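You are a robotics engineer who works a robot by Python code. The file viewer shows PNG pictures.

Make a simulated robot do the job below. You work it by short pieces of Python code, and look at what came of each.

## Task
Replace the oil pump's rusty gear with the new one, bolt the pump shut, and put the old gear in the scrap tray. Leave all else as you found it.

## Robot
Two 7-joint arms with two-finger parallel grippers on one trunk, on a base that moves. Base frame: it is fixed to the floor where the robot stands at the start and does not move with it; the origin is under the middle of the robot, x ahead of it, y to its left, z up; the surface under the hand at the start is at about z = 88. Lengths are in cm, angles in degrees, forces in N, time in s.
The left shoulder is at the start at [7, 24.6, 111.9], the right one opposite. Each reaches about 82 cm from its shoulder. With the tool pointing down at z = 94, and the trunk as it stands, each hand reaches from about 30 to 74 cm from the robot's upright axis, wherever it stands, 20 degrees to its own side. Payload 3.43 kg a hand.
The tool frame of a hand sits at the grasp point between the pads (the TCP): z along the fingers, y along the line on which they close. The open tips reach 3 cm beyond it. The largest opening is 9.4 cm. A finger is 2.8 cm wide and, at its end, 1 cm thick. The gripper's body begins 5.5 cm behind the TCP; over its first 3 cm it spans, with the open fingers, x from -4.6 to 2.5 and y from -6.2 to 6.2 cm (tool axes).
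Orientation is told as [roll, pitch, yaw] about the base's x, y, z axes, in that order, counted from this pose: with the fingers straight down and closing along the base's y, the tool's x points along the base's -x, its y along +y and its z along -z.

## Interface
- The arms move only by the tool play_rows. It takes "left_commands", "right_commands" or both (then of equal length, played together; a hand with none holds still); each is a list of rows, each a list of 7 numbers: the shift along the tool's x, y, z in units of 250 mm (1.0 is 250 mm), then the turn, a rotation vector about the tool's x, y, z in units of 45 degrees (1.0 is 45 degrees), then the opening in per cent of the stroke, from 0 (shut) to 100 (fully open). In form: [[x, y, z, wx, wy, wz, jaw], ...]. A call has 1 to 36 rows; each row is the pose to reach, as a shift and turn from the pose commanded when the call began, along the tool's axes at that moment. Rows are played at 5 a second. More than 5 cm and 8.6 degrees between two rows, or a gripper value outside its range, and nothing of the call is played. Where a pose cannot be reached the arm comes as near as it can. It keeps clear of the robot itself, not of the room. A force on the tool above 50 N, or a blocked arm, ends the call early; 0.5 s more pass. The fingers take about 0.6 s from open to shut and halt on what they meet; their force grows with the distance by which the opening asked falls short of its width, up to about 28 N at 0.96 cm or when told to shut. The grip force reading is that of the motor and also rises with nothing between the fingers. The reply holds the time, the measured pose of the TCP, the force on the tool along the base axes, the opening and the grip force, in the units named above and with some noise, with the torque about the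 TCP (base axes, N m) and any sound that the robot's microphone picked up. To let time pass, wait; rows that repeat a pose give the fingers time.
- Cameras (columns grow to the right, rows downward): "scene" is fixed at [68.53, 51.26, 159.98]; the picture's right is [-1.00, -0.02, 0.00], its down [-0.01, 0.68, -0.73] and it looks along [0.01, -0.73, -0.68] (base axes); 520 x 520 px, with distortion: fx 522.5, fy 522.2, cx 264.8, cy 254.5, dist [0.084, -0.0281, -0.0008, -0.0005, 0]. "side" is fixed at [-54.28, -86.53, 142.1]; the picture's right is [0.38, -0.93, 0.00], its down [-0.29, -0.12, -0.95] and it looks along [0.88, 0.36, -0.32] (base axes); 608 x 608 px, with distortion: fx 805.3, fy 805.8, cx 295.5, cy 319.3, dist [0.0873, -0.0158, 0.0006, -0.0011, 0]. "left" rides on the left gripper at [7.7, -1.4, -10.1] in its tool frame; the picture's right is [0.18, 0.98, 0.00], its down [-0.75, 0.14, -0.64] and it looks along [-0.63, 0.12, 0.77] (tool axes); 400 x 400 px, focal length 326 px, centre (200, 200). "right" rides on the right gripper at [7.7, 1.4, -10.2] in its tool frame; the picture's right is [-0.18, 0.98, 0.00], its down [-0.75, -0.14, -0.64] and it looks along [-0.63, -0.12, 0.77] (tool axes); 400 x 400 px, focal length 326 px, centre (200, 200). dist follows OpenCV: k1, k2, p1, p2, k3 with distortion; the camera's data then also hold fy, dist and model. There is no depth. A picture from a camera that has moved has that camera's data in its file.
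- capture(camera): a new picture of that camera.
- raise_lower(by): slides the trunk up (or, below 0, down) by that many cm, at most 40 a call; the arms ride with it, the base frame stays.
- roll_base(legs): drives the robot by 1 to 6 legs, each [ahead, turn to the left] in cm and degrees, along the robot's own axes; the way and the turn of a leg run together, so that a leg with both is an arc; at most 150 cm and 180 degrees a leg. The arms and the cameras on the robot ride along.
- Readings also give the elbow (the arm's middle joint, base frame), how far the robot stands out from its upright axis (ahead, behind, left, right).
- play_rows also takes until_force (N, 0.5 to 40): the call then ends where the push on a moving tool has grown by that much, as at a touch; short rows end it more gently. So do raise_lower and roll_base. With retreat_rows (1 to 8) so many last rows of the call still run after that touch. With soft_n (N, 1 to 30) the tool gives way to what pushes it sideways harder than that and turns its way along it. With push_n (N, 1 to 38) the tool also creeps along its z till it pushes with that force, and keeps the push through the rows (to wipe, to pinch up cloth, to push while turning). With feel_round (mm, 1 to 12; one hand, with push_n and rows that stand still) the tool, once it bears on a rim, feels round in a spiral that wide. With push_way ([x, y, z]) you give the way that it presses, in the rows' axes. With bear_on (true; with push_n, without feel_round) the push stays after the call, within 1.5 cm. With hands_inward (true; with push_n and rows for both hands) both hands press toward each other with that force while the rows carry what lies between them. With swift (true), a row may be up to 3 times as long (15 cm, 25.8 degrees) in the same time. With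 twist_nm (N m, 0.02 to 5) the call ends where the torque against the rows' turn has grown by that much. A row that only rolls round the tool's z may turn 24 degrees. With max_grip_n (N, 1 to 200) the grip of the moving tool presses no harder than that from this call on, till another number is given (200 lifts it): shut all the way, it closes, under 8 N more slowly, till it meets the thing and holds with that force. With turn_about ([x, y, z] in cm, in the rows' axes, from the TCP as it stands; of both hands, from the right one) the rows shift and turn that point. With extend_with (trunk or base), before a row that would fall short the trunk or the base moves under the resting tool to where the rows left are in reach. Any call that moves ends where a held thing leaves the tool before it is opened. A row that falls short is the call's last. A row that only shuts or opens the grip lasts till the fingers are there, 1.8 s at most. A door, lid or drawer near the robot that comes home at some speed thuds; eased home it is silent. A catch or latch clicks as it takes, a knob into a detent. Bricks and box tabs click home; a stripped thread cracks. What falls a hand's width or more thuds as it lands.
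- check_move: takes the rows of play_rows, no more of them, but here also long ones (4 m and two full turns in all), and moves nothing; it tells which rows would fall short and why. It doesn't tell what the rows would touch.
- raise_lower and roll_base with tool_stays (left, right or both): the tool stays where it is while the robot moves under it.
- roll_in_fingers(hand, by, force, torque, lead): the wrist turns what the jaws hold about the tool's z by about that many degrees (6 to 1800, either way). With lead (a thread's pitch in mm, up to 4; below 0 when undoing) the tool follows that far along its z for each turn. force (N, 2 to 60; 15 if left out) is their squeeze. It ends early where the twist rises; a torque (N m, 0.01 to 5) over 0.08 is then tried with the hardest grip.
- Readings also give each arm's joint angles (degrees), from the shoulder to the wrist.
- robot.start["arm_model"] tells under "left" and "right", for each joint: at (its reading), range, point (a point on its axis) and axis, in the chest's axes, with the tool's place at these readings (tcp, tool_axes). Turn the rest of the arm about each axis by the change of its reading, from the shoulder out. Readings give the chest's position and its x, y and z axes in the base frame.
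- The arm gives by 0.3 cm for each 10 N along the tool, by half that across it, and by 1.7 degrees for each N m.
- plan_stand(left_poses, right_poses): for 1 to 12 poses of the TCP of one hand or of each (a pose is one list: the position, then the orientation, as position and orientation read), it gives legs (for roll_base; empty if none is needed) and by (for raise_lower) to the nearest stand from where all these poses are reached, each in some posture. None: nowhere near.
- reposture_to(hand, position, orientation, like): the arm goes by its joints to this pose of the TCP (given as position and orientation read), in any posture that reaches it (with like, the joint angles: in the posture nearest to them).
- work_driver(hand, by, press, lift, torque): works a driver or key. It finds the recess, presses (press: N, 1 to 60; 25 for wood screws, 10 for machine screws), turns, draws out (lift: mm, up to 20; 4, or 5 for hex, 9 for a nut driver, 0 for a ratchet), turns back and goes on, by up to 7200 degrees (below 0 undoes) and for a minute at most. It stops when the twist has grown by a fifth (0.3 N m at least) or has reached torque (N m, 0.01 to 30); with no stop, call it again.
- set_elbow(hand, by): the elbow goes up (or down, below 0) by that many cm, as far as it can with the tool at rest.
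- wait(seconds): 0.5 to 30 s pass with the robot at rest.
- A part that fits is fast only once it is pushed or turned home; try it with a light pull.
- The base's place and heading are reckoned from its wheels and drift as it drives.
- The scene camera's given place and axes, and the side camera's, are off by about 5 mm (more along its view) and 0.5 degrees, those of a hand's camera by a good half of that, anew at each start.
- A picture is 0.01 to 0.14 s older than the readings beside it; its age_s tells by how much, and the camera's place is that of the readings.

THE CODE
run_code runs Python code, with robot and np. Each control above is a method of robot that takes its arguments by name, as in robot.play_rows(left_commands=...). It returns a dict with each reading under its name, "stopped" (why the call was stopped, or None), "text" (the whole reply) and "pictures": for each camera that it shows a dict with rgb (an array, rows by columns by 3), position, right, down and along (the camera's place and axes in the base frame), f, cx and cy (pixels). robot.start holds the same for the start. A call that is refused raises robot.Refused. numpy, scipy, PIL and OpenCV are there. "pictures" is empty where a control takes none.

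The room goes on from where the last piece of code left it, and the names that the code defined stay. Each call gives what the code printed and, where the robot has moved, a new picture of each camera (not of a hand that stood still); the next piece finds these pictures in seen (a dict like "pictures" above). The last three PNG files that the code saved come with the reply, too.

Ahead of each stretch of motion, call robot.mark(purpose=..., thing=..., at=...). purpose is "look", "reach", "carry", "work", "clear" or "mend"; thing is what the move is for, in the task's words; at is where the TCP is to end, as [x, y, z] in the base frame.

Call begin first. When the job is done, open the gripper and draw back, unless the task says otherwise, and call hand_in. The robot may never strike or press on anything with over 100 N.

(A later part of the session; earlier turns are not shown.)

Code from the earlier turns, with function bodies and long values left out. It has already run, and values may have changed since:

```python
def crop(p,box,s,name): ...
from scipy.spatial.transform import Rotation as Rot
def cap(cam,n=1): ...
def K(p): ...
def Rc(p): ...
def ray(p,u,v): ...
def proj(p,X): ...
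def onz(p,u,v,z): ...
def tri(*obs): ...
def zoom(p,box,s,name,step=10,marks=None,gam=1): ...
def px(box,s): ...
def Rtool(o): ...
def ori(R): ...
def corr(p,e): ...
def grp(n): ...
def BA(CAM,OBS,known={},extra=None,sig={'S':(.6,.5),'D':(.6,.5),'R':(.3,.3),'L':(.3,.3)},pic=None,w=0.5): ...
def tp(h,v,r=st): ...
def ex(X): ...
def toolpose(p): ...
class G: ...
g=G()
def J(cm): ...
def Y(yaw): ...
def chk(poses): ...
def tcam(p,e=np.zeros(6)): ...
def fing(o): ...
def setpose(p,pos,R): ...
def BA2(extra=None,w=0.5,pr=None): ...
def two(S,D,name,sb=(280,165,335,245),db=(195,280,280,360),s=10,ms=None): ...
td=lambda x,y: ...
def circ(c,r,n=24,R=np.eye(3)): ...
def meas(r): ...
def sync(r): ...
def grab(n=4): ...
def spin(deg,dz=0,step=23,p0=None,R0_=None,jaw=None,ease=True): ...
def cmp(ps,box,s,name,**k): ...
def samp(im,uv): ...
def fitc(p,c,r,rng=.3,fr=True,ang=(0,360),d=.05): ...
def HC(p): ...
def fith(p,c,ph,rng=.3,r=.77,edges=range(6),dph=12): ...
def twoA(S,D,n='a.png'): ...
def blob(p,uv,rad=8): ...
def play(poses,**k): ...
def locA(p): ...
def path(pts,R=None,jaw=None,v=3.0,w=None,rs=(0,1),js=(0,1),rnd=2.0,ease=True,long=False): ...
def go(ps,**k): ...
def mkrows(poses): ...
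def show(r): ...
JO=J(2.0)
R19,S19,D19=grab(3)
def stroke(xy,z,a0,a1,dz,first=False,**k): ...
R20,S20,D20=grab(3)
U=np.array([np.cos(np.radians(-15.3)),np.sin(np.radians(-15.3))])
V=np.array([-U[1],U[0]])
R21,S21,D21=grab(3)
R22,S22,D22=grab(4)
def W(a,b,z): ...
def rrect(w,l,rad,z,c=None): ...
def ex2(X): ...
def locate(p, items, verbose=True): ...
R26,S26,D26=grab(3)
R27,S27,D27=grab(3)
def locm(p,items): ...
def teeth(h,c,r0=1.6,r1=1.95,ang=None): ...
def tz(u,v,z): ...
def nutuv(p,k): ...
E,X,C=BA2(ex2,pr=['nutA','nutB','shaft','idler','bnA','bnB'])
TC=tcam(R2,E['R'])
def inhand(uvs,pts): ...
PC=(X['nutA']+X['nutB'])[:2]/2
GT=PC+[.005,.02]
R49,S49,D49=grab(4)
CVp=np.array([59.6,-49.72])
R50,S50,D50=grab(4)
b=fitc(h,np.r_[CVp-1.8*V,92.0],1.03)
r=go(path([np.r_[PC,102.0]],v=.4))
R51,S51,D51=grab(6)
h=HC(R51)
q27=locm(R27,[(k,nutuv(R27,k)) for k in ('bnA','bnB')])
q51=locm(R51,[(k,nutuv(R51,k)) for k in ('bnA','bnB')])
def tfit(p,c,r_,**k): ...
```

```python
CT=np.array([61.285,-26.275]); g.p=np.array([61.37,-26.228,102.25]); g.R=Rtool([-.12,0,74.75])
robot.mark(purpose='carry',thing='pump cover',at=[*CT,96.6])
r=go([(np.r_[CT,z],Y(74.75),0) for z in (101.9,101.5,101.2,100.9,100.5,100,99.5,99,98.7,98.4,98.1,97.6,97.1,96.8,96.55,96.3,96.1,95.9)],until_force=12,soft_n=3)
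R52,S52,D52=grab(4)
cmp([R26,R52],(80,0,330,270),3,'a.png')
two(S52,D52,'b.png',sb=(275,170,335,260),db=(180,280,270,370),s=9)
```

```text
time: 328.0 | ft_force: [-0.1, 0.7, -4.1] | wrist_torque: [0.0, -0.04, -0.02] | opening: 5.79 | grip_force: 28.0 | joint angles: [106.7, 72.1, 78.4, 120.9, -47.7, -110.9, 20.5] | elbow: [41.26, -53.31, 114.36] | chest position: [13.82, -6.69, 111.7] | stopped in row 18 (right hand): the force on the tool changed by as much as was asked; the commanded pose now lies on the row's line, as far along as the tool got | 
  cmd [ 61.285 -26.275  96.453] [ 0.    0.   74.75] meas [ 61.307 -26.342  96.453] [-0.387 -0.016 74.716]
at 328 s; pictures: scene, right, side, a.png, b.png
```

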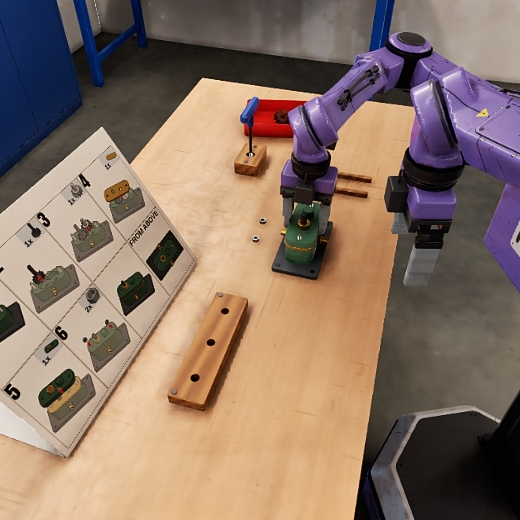

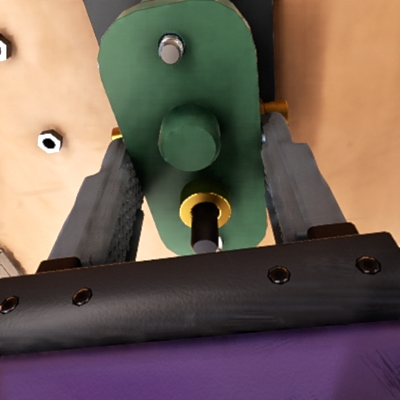

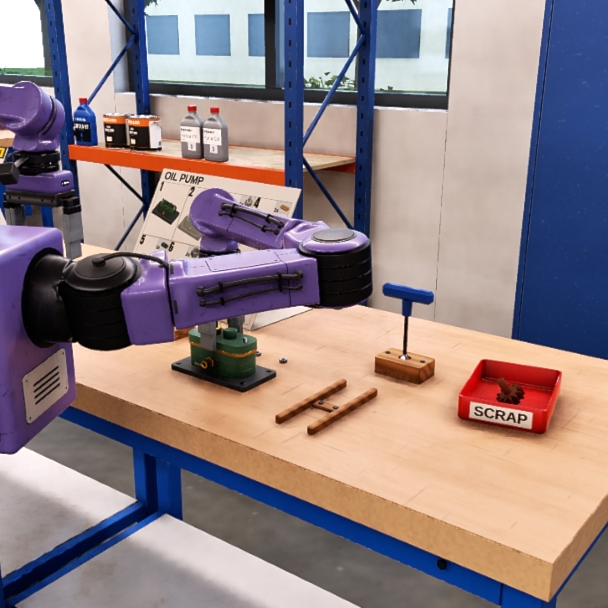

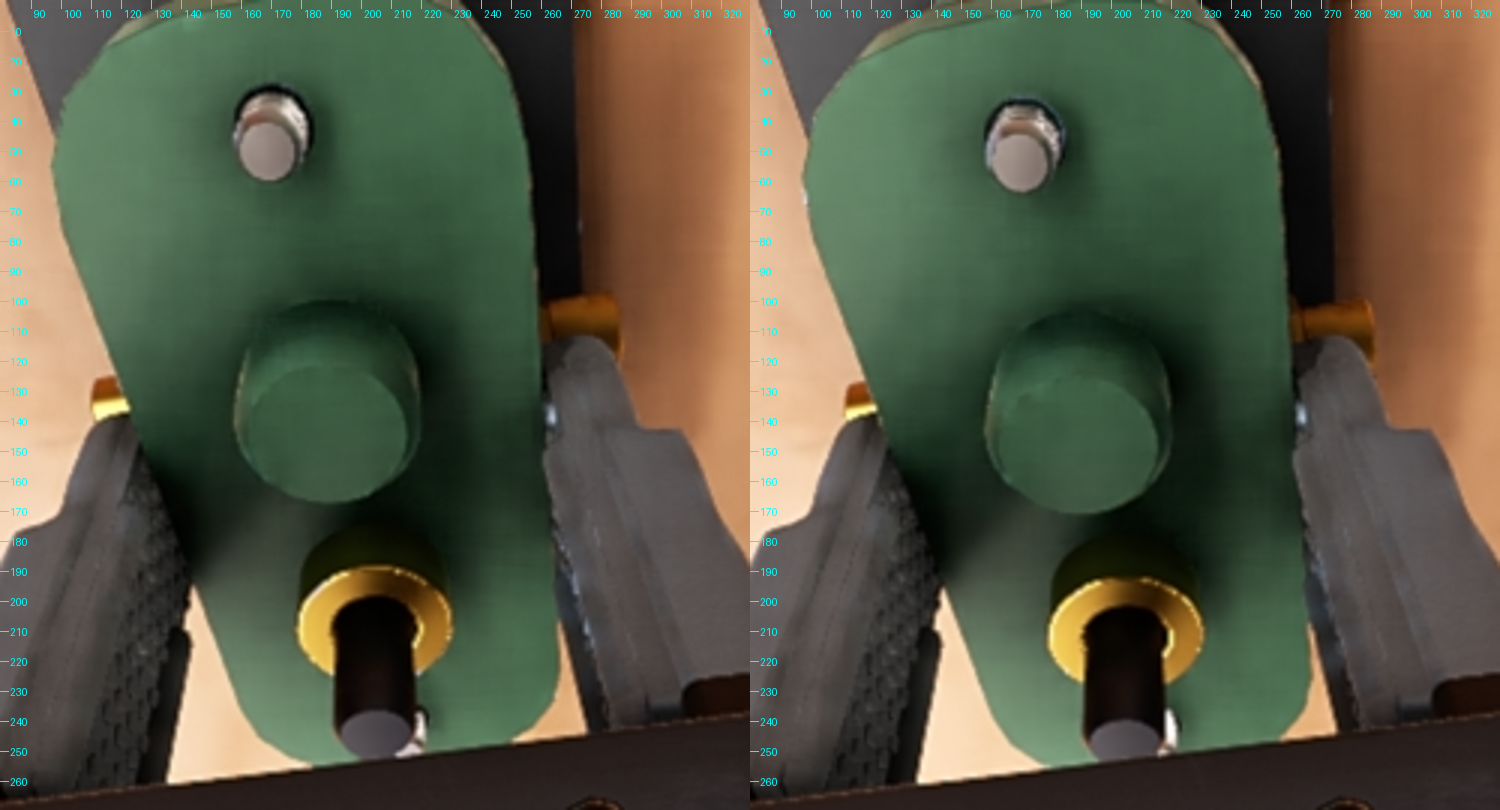

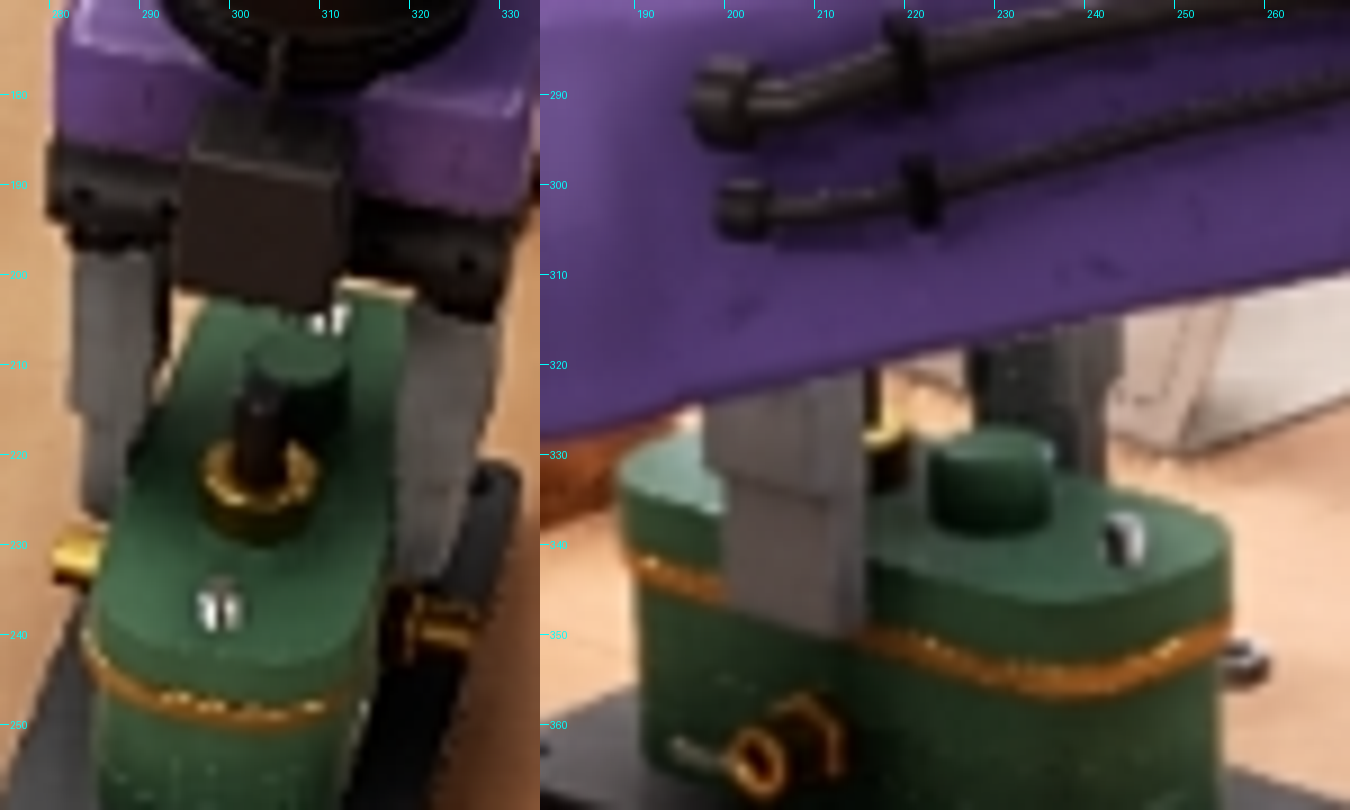

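```python
g.p=np.array([61.3,-26.31,96.55]); g.R=Rtool([-.25,0,74.73])
robot.mark(purpose='clear',thing='pump cover',at=[*PC,102])
r=go([(g.p+[0,0,-.1],g.R,0),(g.p+[0,0,-.1],g.R,J(6.9))])
B=X['bnB'][:2]
robot.mark(purpose='reach',thing='right nut of the pump',at=[*B,91.05])
r=go(path([np.r_[g.p[:2],102.8],np.r_[B-2*U,102.5],np.r_[B,98],np.r_[B,93.3]],Y(104.4),J(2.3),v=3,rnd=1.5,rs=(.25,.8),js=(.3,.7)))
R53,S53,D53=grab(4); h=HC(R53)
c,ph,rr,pp=fith(h,X['bnB'],44.5); print(c,ph,rr,c-R53['tp'])
cmp([D22,D53],(185,310,265,365),9,'c.png')
```

```text
time: 328.7 | ft_force: [0.2, 0.5, -0.3] | wrist_torque: [-0.01, 0.0, 0.03] | opening: 6.91 | grip_force: 0.1 | joint angles: [106.6, 72.1, 78.3, 120.8, -48.0, -110.7, 20.2] | elbow: [41.51, -53.56, 114.39] | chest position: [13.71, -6.66, 111.79] | 
  cmd [ 61.3  -26.31  96.45] [-0.25  0.   74.73] meas [ 61.33  -26.286  96.417] [-0.41   0.002 74.704]
time: 331.4 | ft_force: [-0.4, -0.5, 0.3] | wrist_torque: [-0.01, 0.02, 0.0] | opening: 2.46 | grip_force: 0.1 | joint angles: [96.7, 71.7, 82.8, 100.9, -53.7, -107.5, -30.2] | elbow: [41.86, -53.09, 112.82] | chest position: [13.72, -6.66, 111.81] | 
  cmd [ 69.736 -34.012  93.3  ] [  0.    0.  104.4] meas [ 69.686 -33.974  93.26 ] [ -0.187  -0.101 104.373]
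[ 69.933 -34.223  88.476] 41.206696684589076 0.7464873622604313 [ 0.247 -0.249 -4.784]
at 331 s; pictures: scene, right, side, c.png
```

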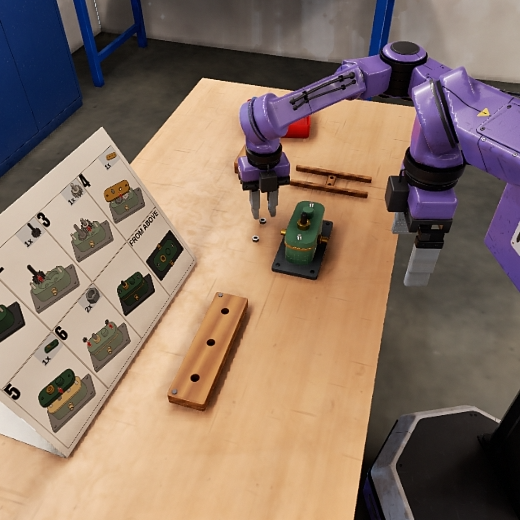

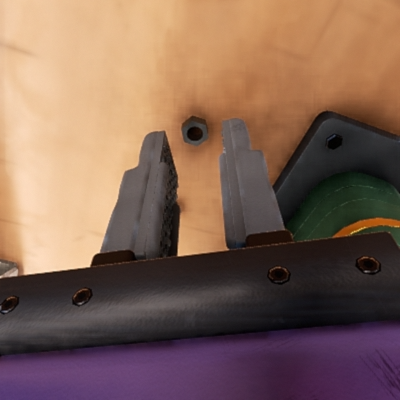

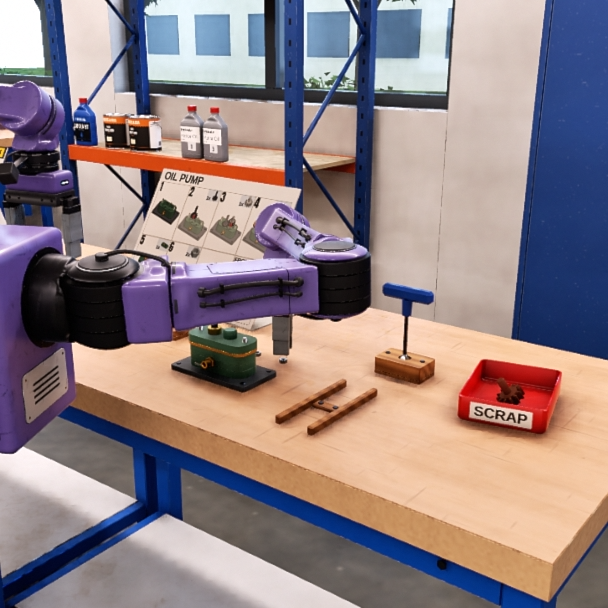

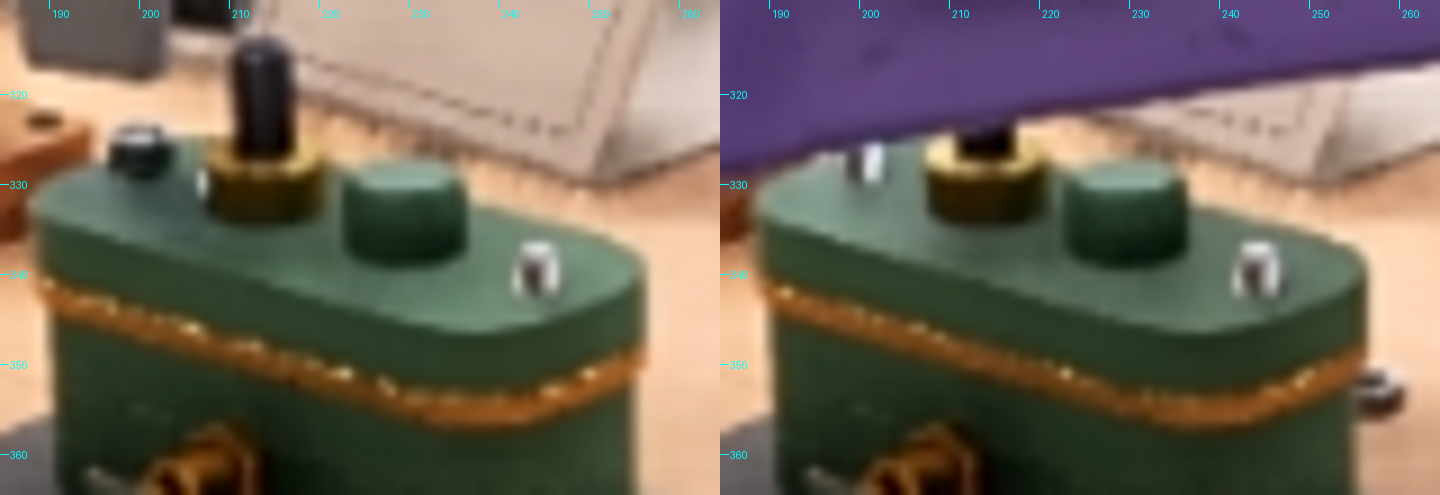

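```python
c=fitc(h,X['bnB'],.4); print(c, fitc(h,X['p_farB'],.42)[0],X['p_farB'])
zoom(R53,(160,95,235,165),12,'a.png',marks=proj(h,circ(c[0],c[1])),gam=.7)
d=c[0][:2]-B; assert np.linalg.norm(d)<.3
g.R=Rtool([-.17,-.08,104.4]); g.p=g.p-np.r_[d*.6,0]
r=go([(np.r_[B,z],Y(104.4),J(2.1)) for z in (92.6,91.9,91.4,91.15,90.95,90.75,90.55)],until_force=2.5)
r=go([(g.p+[0,0,.03],g.R,J(1.7)),(g.p+[0,0,.03],g.R,J(.6))])
R54,S54,D54=grab(4)
cmp([R20,R21,R54],(160,110,235,190),6,'b.png',gam=.6)
```

```text
(array([ 69.889, -33.929,  88.476]), np.float64(0.41316648323224336), np.float64(8.74638150073914)) [ 62.698 -34.247  88.964] [ 62.618 -34.338  88.964]
time: 333.5 | ft_force: [0.6, 0.0, 0.9] | wrist_torque: [0.0, 0.02, -0.01] | opening: 2.08 | grip_force: 0.0 | joint angles: [94.9, 71.3, 81.4, 100.5, -56.7, -103.5, -32.2] | elbow: [42.1, -53.15, 112.18] | chest position: [13.71, -6.65, 111.81] | stopped in row 7 (right hand): the force on the tool changed by as much as was asked; the commanded pose now lies on the row's line, as far along as the tool got | 
  cmd [ 69.736 -34.012  91.013] [  0.    0.  104.4] meas [ 69.584 -33.932  91.013] [ -0.116  -0.098 104.352]
time: 335.2 | ft_force: [0.4, 0.5, 0.1] | wrist_torque: [0.01, 0.02, 0.01] | opening: 1.26 | grip_force: 17.4 | joint angles: [95.0, 71.0, 81.3, 100.2, -56.6, -103.6, -32.2] | elbow: [41.98, -52.82, 112.33] | chest position: [13.72, -6.66, 111.81] | 
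  cmd [ 69.736 -34.012  91.043] [  0.    0.  104.4] meas [ 69.72  -33.953  91.024] [ -0.031  -0.065 104.393]
at 335 s; pictures: scene, right, side, a.png, b.png
```

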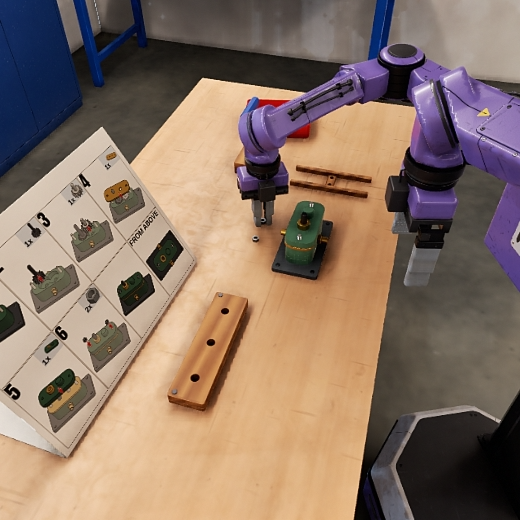

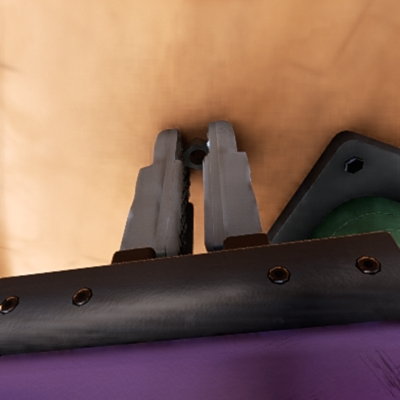

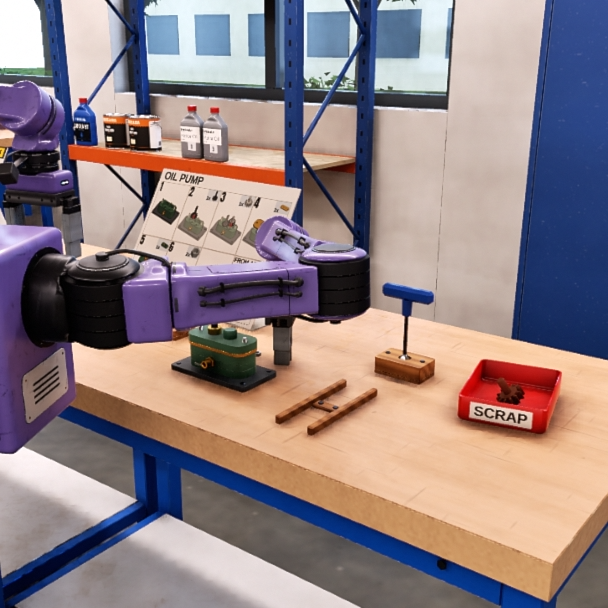

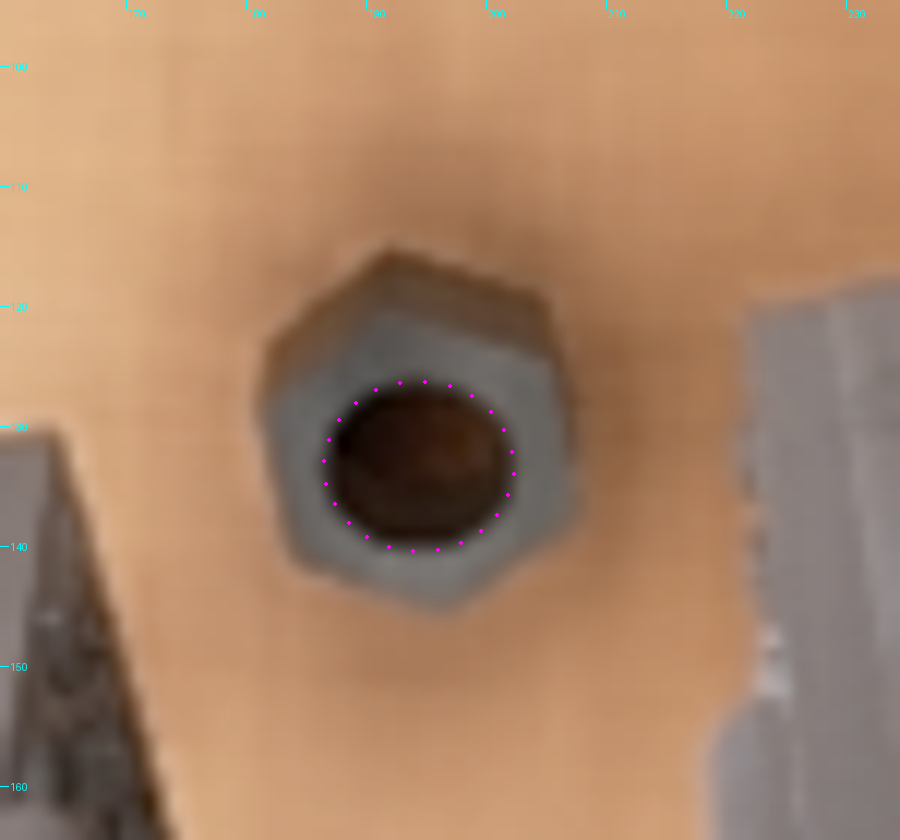

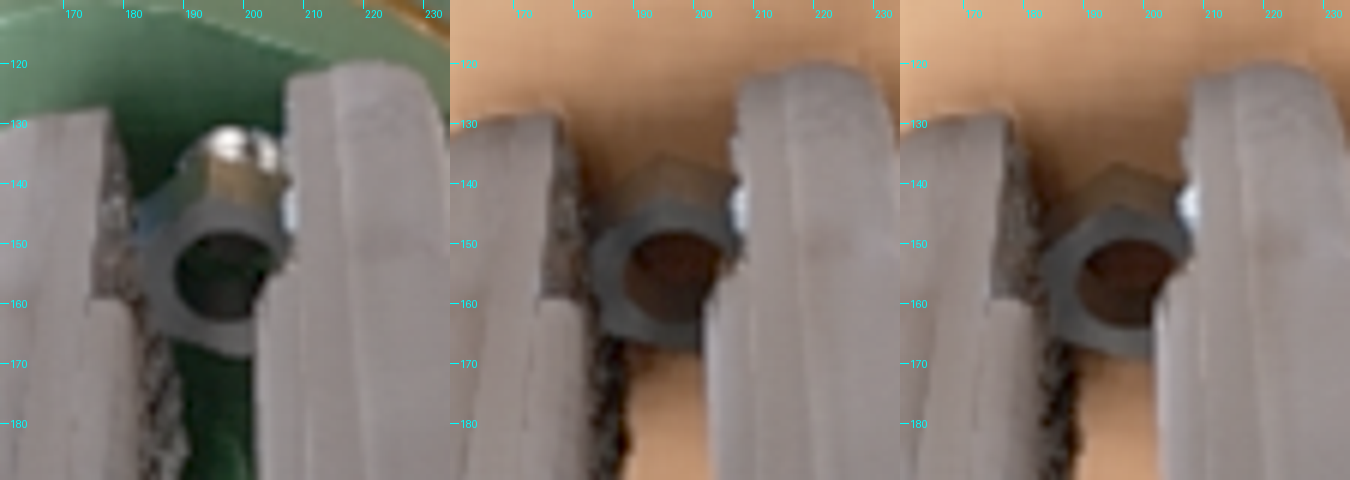

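```python
NB=X['nutB'][:2].copy(); NA=X['nutA'][:2].copy()
robot.mark(purpose='carry',thing='right nut of the pump',at=[*NB,98.3])
r=go(path([np.r_[g.p[:2],100],np.r_[NB+2*U,102],np.r_[NB,101.8],np.r_[NB,100.6]],Y(104.5),v=2.6,rnd=1.5))
R55,_,_=grab(4)
r=go(path([np.r_[NB,98.9]],v=.7))
R56,S56,D56=grab(6)
def scr(p,k): h=HC(p); return tuple(proj(h,fitc(h,X[k]-[0,0,.04],.42)[0]+[0,0,.04])[0])
def nutpos(p,keys):
    q=locm(p,[(k,scr(p,k)) if isinstance(k,str) else k for k in keys]); n=tfit(p,[0,0,2.5],.41,ang=(140,400))[0]; w=q+p['tR']@(n+[0,0,.5]); print('nut in tool',n,'world',w); return q,w
nutpos(R19,['p_farB','p_nearB']); nutpos(R55,['p_farB','p_nearB']); q,w=nutpos(R56,['p_farB','p_nearB']); print(NB)
cmp([R55,R56],(160,100,235,190),8,'b.png',gam=.6,marks=proj(HC(R55),[X['nutB']]))
```

```text
time: 337.7 | ft_force: [0.4, -0.5, -0.1] | wrist_torque: [-0.01, 0.01, 0.02] | opening: 1.26 | grip_force: 17.0 | joint angles: [113.0, 80.4, 79.2, 121.7, -38.8, -121.3, -10.4] | elbow: [37.51, -55.79, 114.62] | chest position: [13.73, -6.66, 111.81] | 
  cmd [ 59.939 -31.215 100.6  ] [  0.    0.  104.5] meas [ 60.228 -31.251 100.369] [ -0.08   -0.108 104.407]
time: 339.0 | ft_force: [0.5, -0.1, 0.1] | wrist_torque: [-0.04, 0.01, -0.03] | opening: 1.26 | grip_force: 17.0 | joint angles: [111.3, 81.2, 78.0, 122.6, -42.5, -118.0, -12.3] | elbow: [37.53, -55.78, 114.16] | chest position: [13.72, -6.66, 111.81] | 
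  cmd [ 59.939 -31.215  98.9  ] [  0.    0.  104.5] meas [ 60.258 -31.242  98.663] [ -0.085  -0.094 104.37 ]
locate [ 59.938 -31.191  98.163] d [ 0.041  0.008 -0.001] res [ 0.015 -0.049 -0.045  0.053]
nut in tool [ 0.056 -0.018  2.5  ] world [ 59.967 -31.225  95.163]
locate [ 60.222 -31.169 100.393] d [-0.006  0.082  0.024] res [-0.131 -0.14   0.141  0.247]
nut in tool [0.3   0.072 2.5  ] world [ 60.229 -31.471  97.392]
locate [ 60.132 -31.208  98.68 ] d [-0.126  0.035  0.018] res [-0.044 -0.096  0.132  0.163]
nut in tool [-0.007 -0.031  2.5  ] world [ 60.163 -31.187  95.681]
[ 59.939 -31.215]
at 339 s; pictures: scene, right, side, b.png
```

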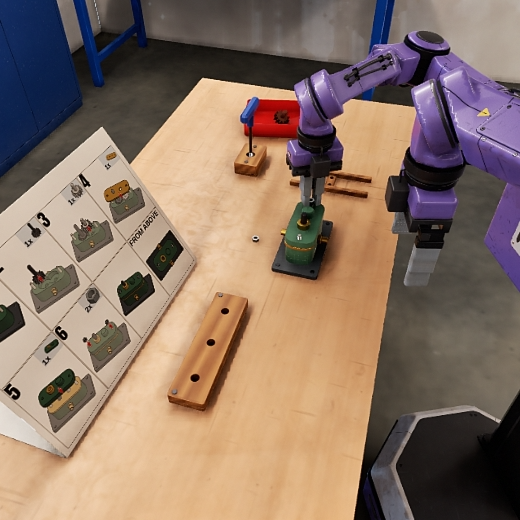

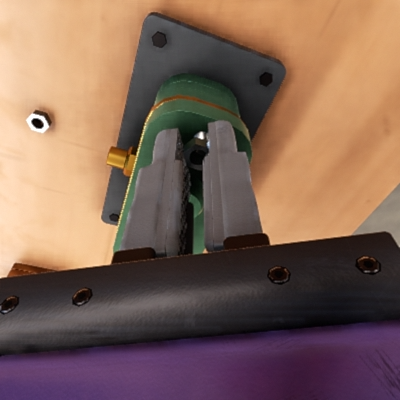

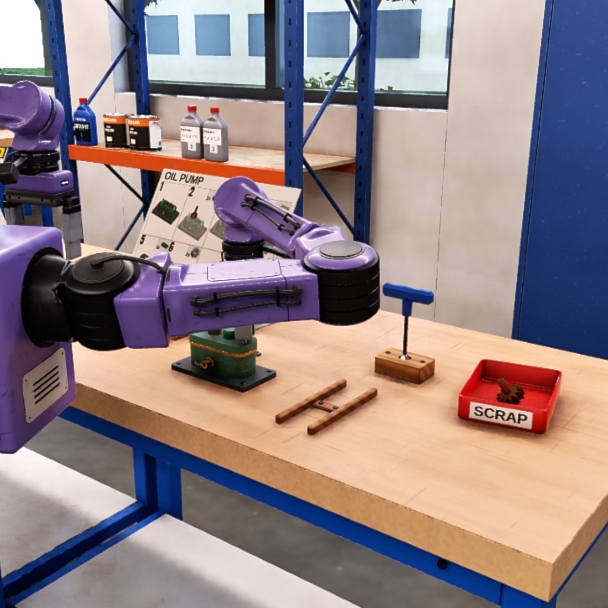

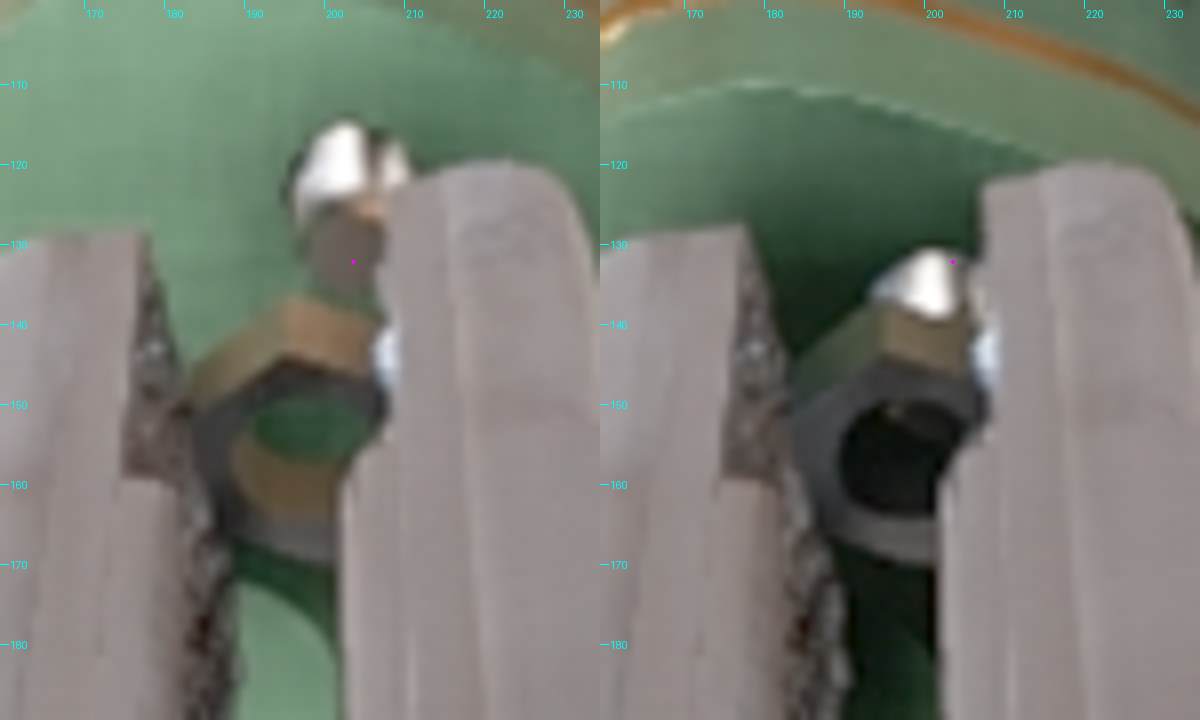

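```python
g.p=np.r_[NB+[.195,.04],98.7]; g.R=Rtool([-.08,-.1,104.4]); JG=J(.6)
r=go([(np.r_[NB,98.6],Y(104.5),JG),(np.r_[NB,98.5],Y(104.5),JG)])
R57,_,_=grab(4); q,w=nutpos(R57,['p_farB','p_nearB']); d=w[:2]-[59.967,-31.225]; print(d)
assert np.linalg.norm(d)<.2
g.p=g.p+np.r_[d*.8,0]
r=go([(np.r_[NB,z],g.R,JG) for z in (98.42,98.3,98.18,98.06,97.94)],until_force=3)
R58,S58,D58=grab(6); q,w=nutpos(R58,['p_farB','p_nearB'])
cmp([R19,R58],(160,110,235,190),8,'b.png',gam=.6)
```

```text
time: 339.9 | ft_force: [0.4, -2.3, -0.9] | wrist_torque: [-0.04, -0.02, 0.02] | opening: 1.27 | grip_force: 17.9 | joint angles: [111.2, 81.5, 77.8, 123.3, -43.0, -117.7, -12.2] | elbow: [37.39, -56.25, 113.59] | chest position: [13.75, -6.7, 111.81] | 
  cmd [ 59.939 -31.215  98.5  ] [  0.    0.  104.5] meas [ 59.94  -31.231  98.391] [ -0.075   0.004 104.405]
locate [ 59.933 -31.226  98.41 ] d [-0.007  0.005  0.019] res [-0.11  -0.127  0.123  0.178]
nut in tool [ 0.024 -0.026  2.5  ] world [ 59.969 -31.242  95.41 ]
[ 0.002 -0.017]
time: 341.1 | ft_force: [-0.1, -0.4, 0.5] | wrist_torque: [-0.02, -0.03, 0.04] | opening: 1.26 | grip_force: 17.0 | joint angles: [111.3, 81.6, 77.7, 123.2, -43.1, -117.5, -12.4] | elbow: [37.31, -55.86, 113.81] | chest position: [13.71, -6.67, 111.81] | stopped in row 4 (right hand): the force on the tool changed by as much as was asked; the commanded pose now lies on the row's line, as far along as the tool got | 
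  cmd [ 59.939 -31.215  98.389] [  0.    0.  104.5] meas [ 59.94  -31.237  98.389] [ -0.136  -0.055 104.433]
locate [ 59.931 -31.23   98.405] d [-0.009  0.007  0.016] res [-0.096 -0.105  0.109  0.15 ]
nut in tool [ 0.023 -0.026  2.5  ] world [ 59.969 -31.242  95.406]
at 341 s; pictures: scene, side, b.png
```

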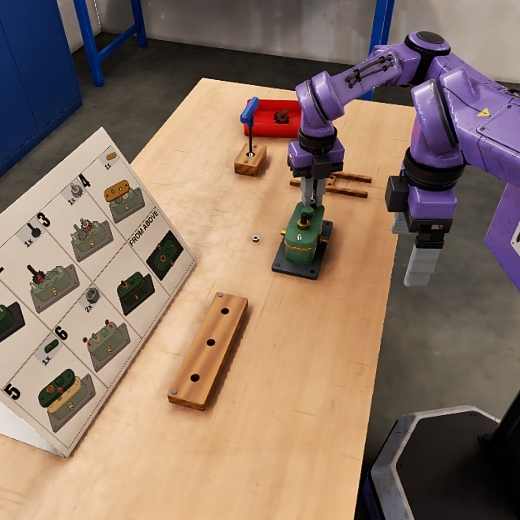

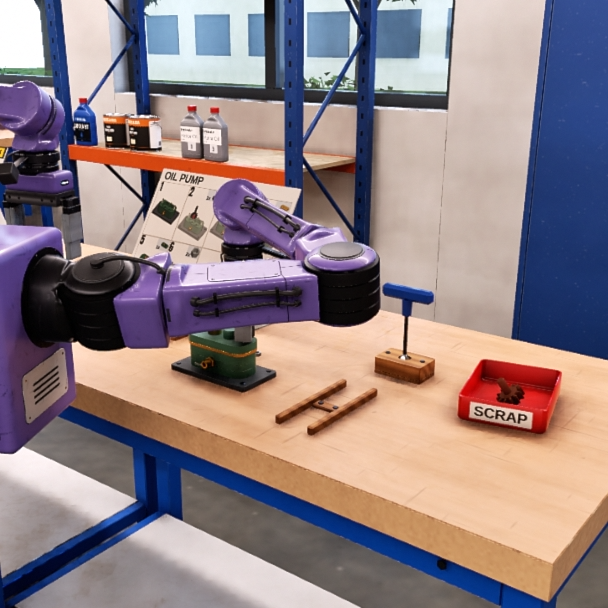

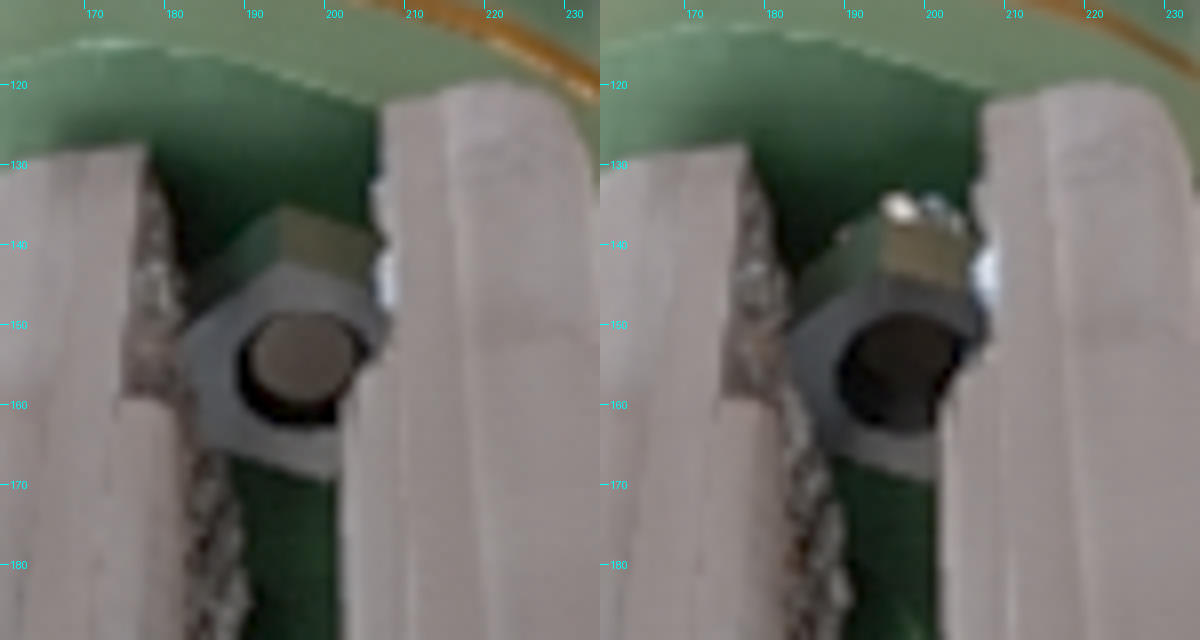

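```python
xyB=g.p[:2].copy()
robot.mark(purpose="work",thing="second nut: start it on its stud",at=[*xyB,98.25])
z=98.25
ps=[(np.r_[xyB,z],Y(104.5),JG)]+[(np.r_[xyB,z-0.021*t],Y(104.5-60*t),JG) for t in (.2,.47,.75,1)]
r=play(ps,twist_nm=0.15)
print(r['text'])
p,s,d=grab(); R80=p
print(X['boss'],X['shaft'])
from PIL import Image
Image.fromarray(p['rgb'].astype(np.uint8)).resize((800,800),Image.BICUBIC).save('a.png')
```

```text
time: 342.7 | ft_force: [3.0, -1.8, 0.7] | wrist_torque: [-0.03, -0.02, 0.02] | opening: 1.26 | grip_force: 17.0 | joint angles: [117.5, 81.0, 71.2, 123.3, -43.2, -116.6, 47.1] | elbow: [37.58, -55.99, 114.06] | chest position: [13.76, -6.69, 111.81] | 
  cmd [ 59.939 -31.215  98.229] [ 0.   0.  44.5] meas [ 59.932 -31.17   98.373] [-0.327  0.275 44.668]
time: 342.7
left_position: [48.84, -1.63, 112.47]
left_orientation: [0.2, -0.2, -0.1]
left_ft_force: [-0.6, 0.3, -0.4]
left_wrist_torque: [0.0, 0.01, -0.02]
left_opening: 9.42
left_grip_force: 0.1
left_joint angles: [142.7, 16.5, 73.0, 103.6, -10.9, -98.4, 94.5]
left_elbow: [32.33, 27.67, 133.69]
right_position: [59.95, -31.19, 98.4]
right_orientation: [-0.3, 0.2, 44.8]
right_ft_force: [3.0, -1.8, 0.7]
right_wrist_torque: [-0.03, -0.02, 0.02]
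right_opening: 1.26
right_grip_force: 17.0
right_joint angles: [117.5, 81.0, 71.2, 123.3, -43.2, -116.6, 47.1]
right_elbow: [37.58, -55.99, 114.06]
right joints allow a turn about the tool's z of: [120.0, -220.0]
trunk travel left (down, up): [-69.8, 14.2]
robot x, y, heading: [13.65, -6.62, 10.8]
stands out: [45.9, 27.2, 36.2, 59.8]
chest position: [13.76, -6.69, 111.81]
chest axes: [[0.9819, 0.1892, -0.0004], [-0.1892, 0.9819, 0.0005], [0.0005, -0.0004, 1.0]]
[ 60.823 -28.031  96.181] [ 61.773 -24.572  97.974]
at 343 s; pictures: scene, right, side, a.png
```

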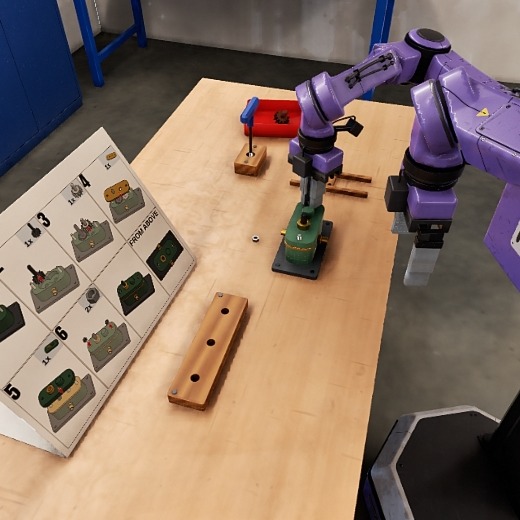

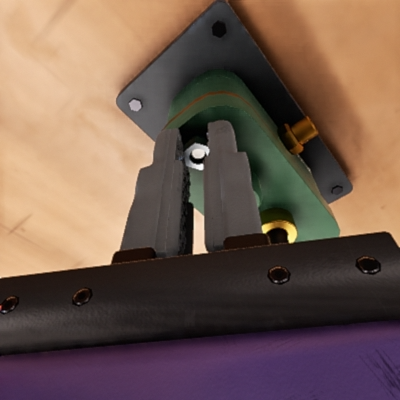

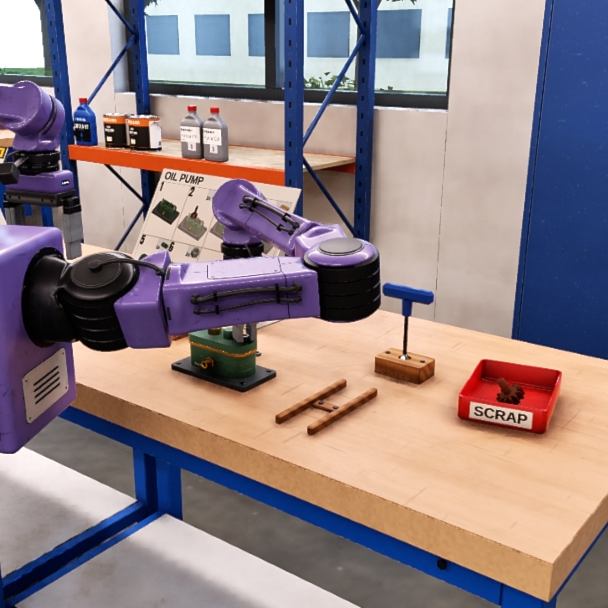

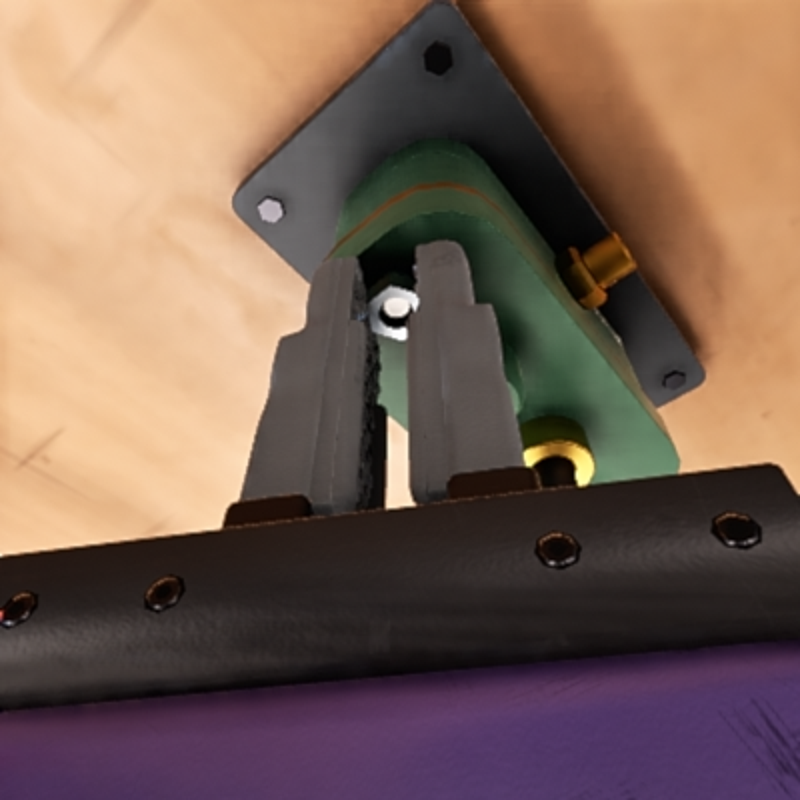

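```python
robot.mark(purpose="work",thing="second nut: light pull to check that the thread has caught",at=[*xyB,98.6])
q=np.r_[xyB,98.62]
r=play([(q,g.R,JG)]*3)
print([l for l in r['text'].split('\n') if 'right' in l and 'force' in l or 'mean' in l])
p,s,d=grab(); R81=p
a=np.hstack([R80['rgb'][100:220,140:260],p['rgb'][100:220,140:260]]).astype(np.uint8)
Image.fromarray(a).resize((1440,720),Image.BICUBIC).save('a.png')
```

```text
time: 343.3 | ft_force: [2.1, -0.2, -7.3] | mean force: [1.73, -1.49, -5.5] | wrist_torque: [-0.02, -0.08, -0.03] | opening: 1.26 | grip_force: 17.4 | joint angles: [117.6, 81.0, 71.1, 123.3, -43.0, -116.7, 47.2] | elbow: [37.58, -55.99, 114.06] | chest position: [13.95, -6.72, 111.75] | 
  cmd [ 59.939 -31.215  98.62 ] [ 0.   0.  44.5] meas [ 59.934 -31.17   98.383] [-0.226  0.268 44.697]
['left_mean force: [0.21, 0.23, -0.42]', 'right_ft_force: [2.1, -0.2, -7.3]', 'right_mean force: [1.73, -1.49, -5.5]', 'right_grip_force: 17.4']
at 343 s; pictures: scene, side, a.png
```

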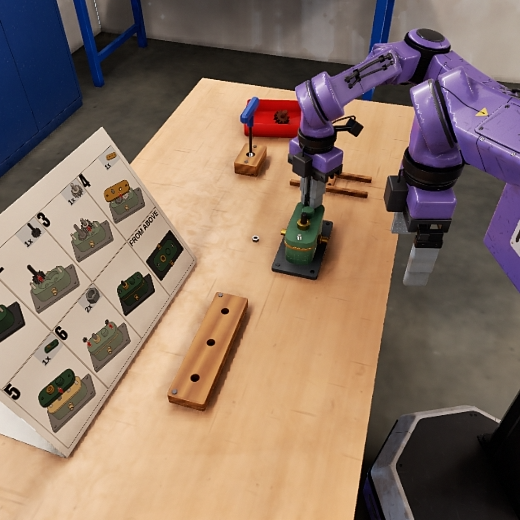

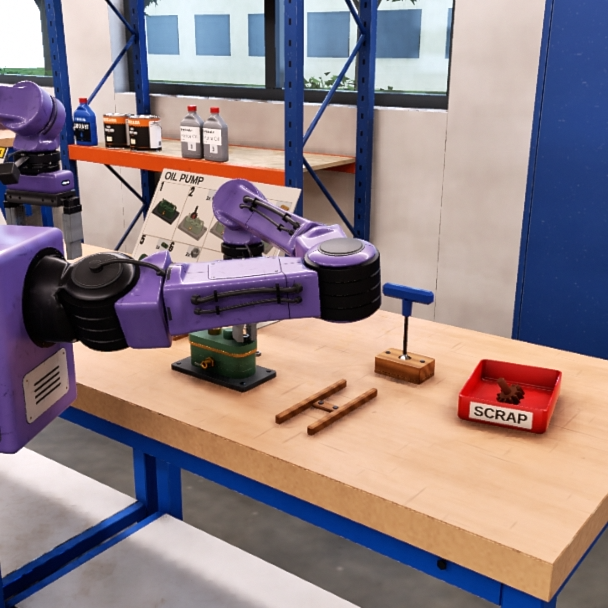

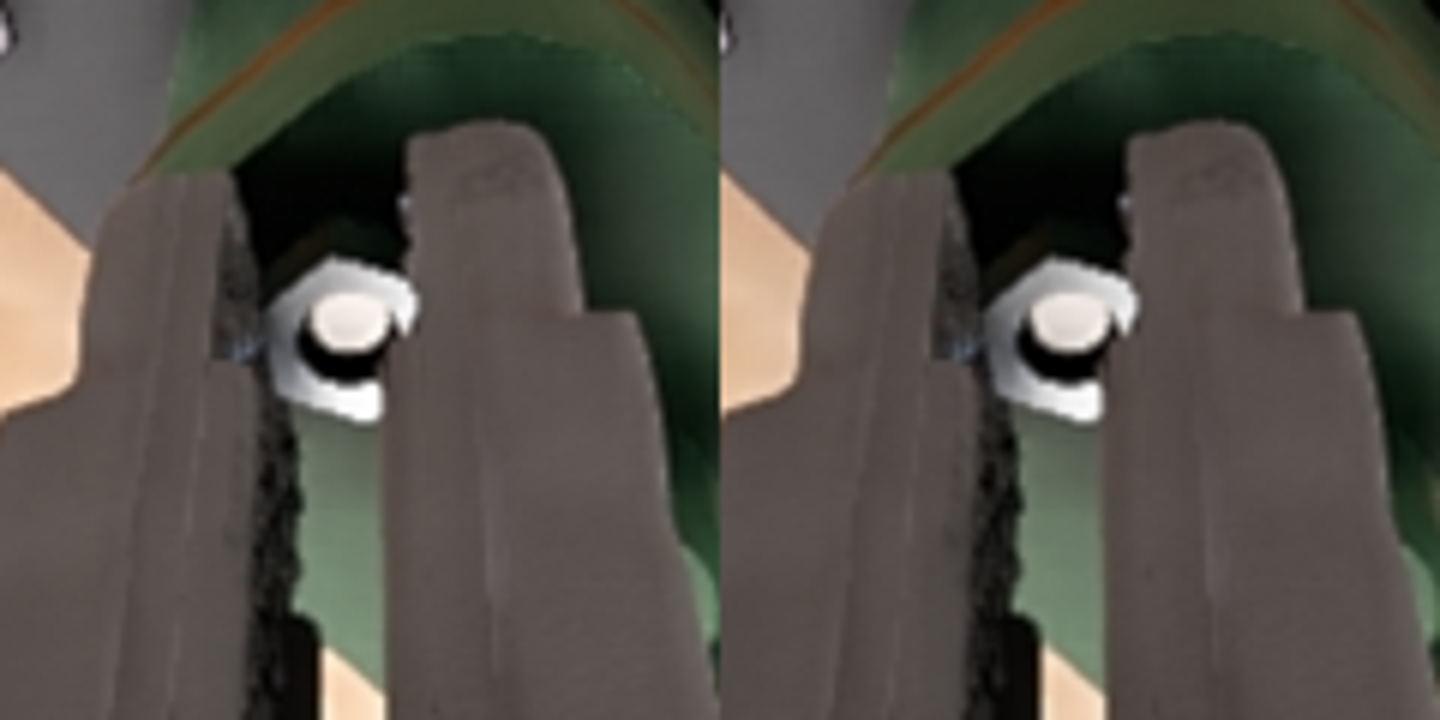

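```python
robot.mark(purpose="work",thing="second nut: run it on a full turn by the fingers",at=[*xyB,98.2])
def stroke2(xy,z,a0,a1,dz,pre=[],**k):
    c=np.r_[xy,z]; p0=pre[-1][0] if pre else g.p.copy()
    ac=a0+(ori(g.R)[2]-a0+180)%360-180
    ps=list(pre)+[(p0,g.R,JO)]+[(p0+(c-p0)*t,Y(ac+(a0-ac)*t),JO) for t in (1/3,2/3,1)]
    ps+=[(c,Y(a0),JG)]+[(np.r_[xy,z+dz*t],Y(a0+(a1-a0)*t),JG) for t in (1/3,2/3,1)]
    return play(ps,**k)
z=98.31
r=stroke2(xyB,z,104.5,44.5,-0.03,pre=[(np.r_[xyB,98.34],g.R,JG)])
p,s,d=grab(); R82=p
a=np.hstack([R80['rgb'][100:220,140:260],p['rgb'][100:220,140:260]]).astype(np.uint8)
Image.fromarray(a).resize((1440,720),Image.BICUBIC).save('a.png')
```

```text
time: 346.3 | ft_force: [1.4, 1.7, -0.4] | wrist_torque: [0.12, -0.01, 0.02] | opening: 1.27 | grip_force: 15.2 | joint angles: [117.6, 80.9, 71.1, 123.0, -42.9, -116.6, 47.1] | elbow: [37.48, -55.82, 114.29] | chest position: [13.82, -6.65, 111.79] | 
  cmd [ 59.939 -31.215  98.28 ] [ 0.   0.  44.5] meas [ 60.014 -31.195  98.505] [-0.002  0.27  44.407]
at 346 s; pictures: scene, side, a.png
```

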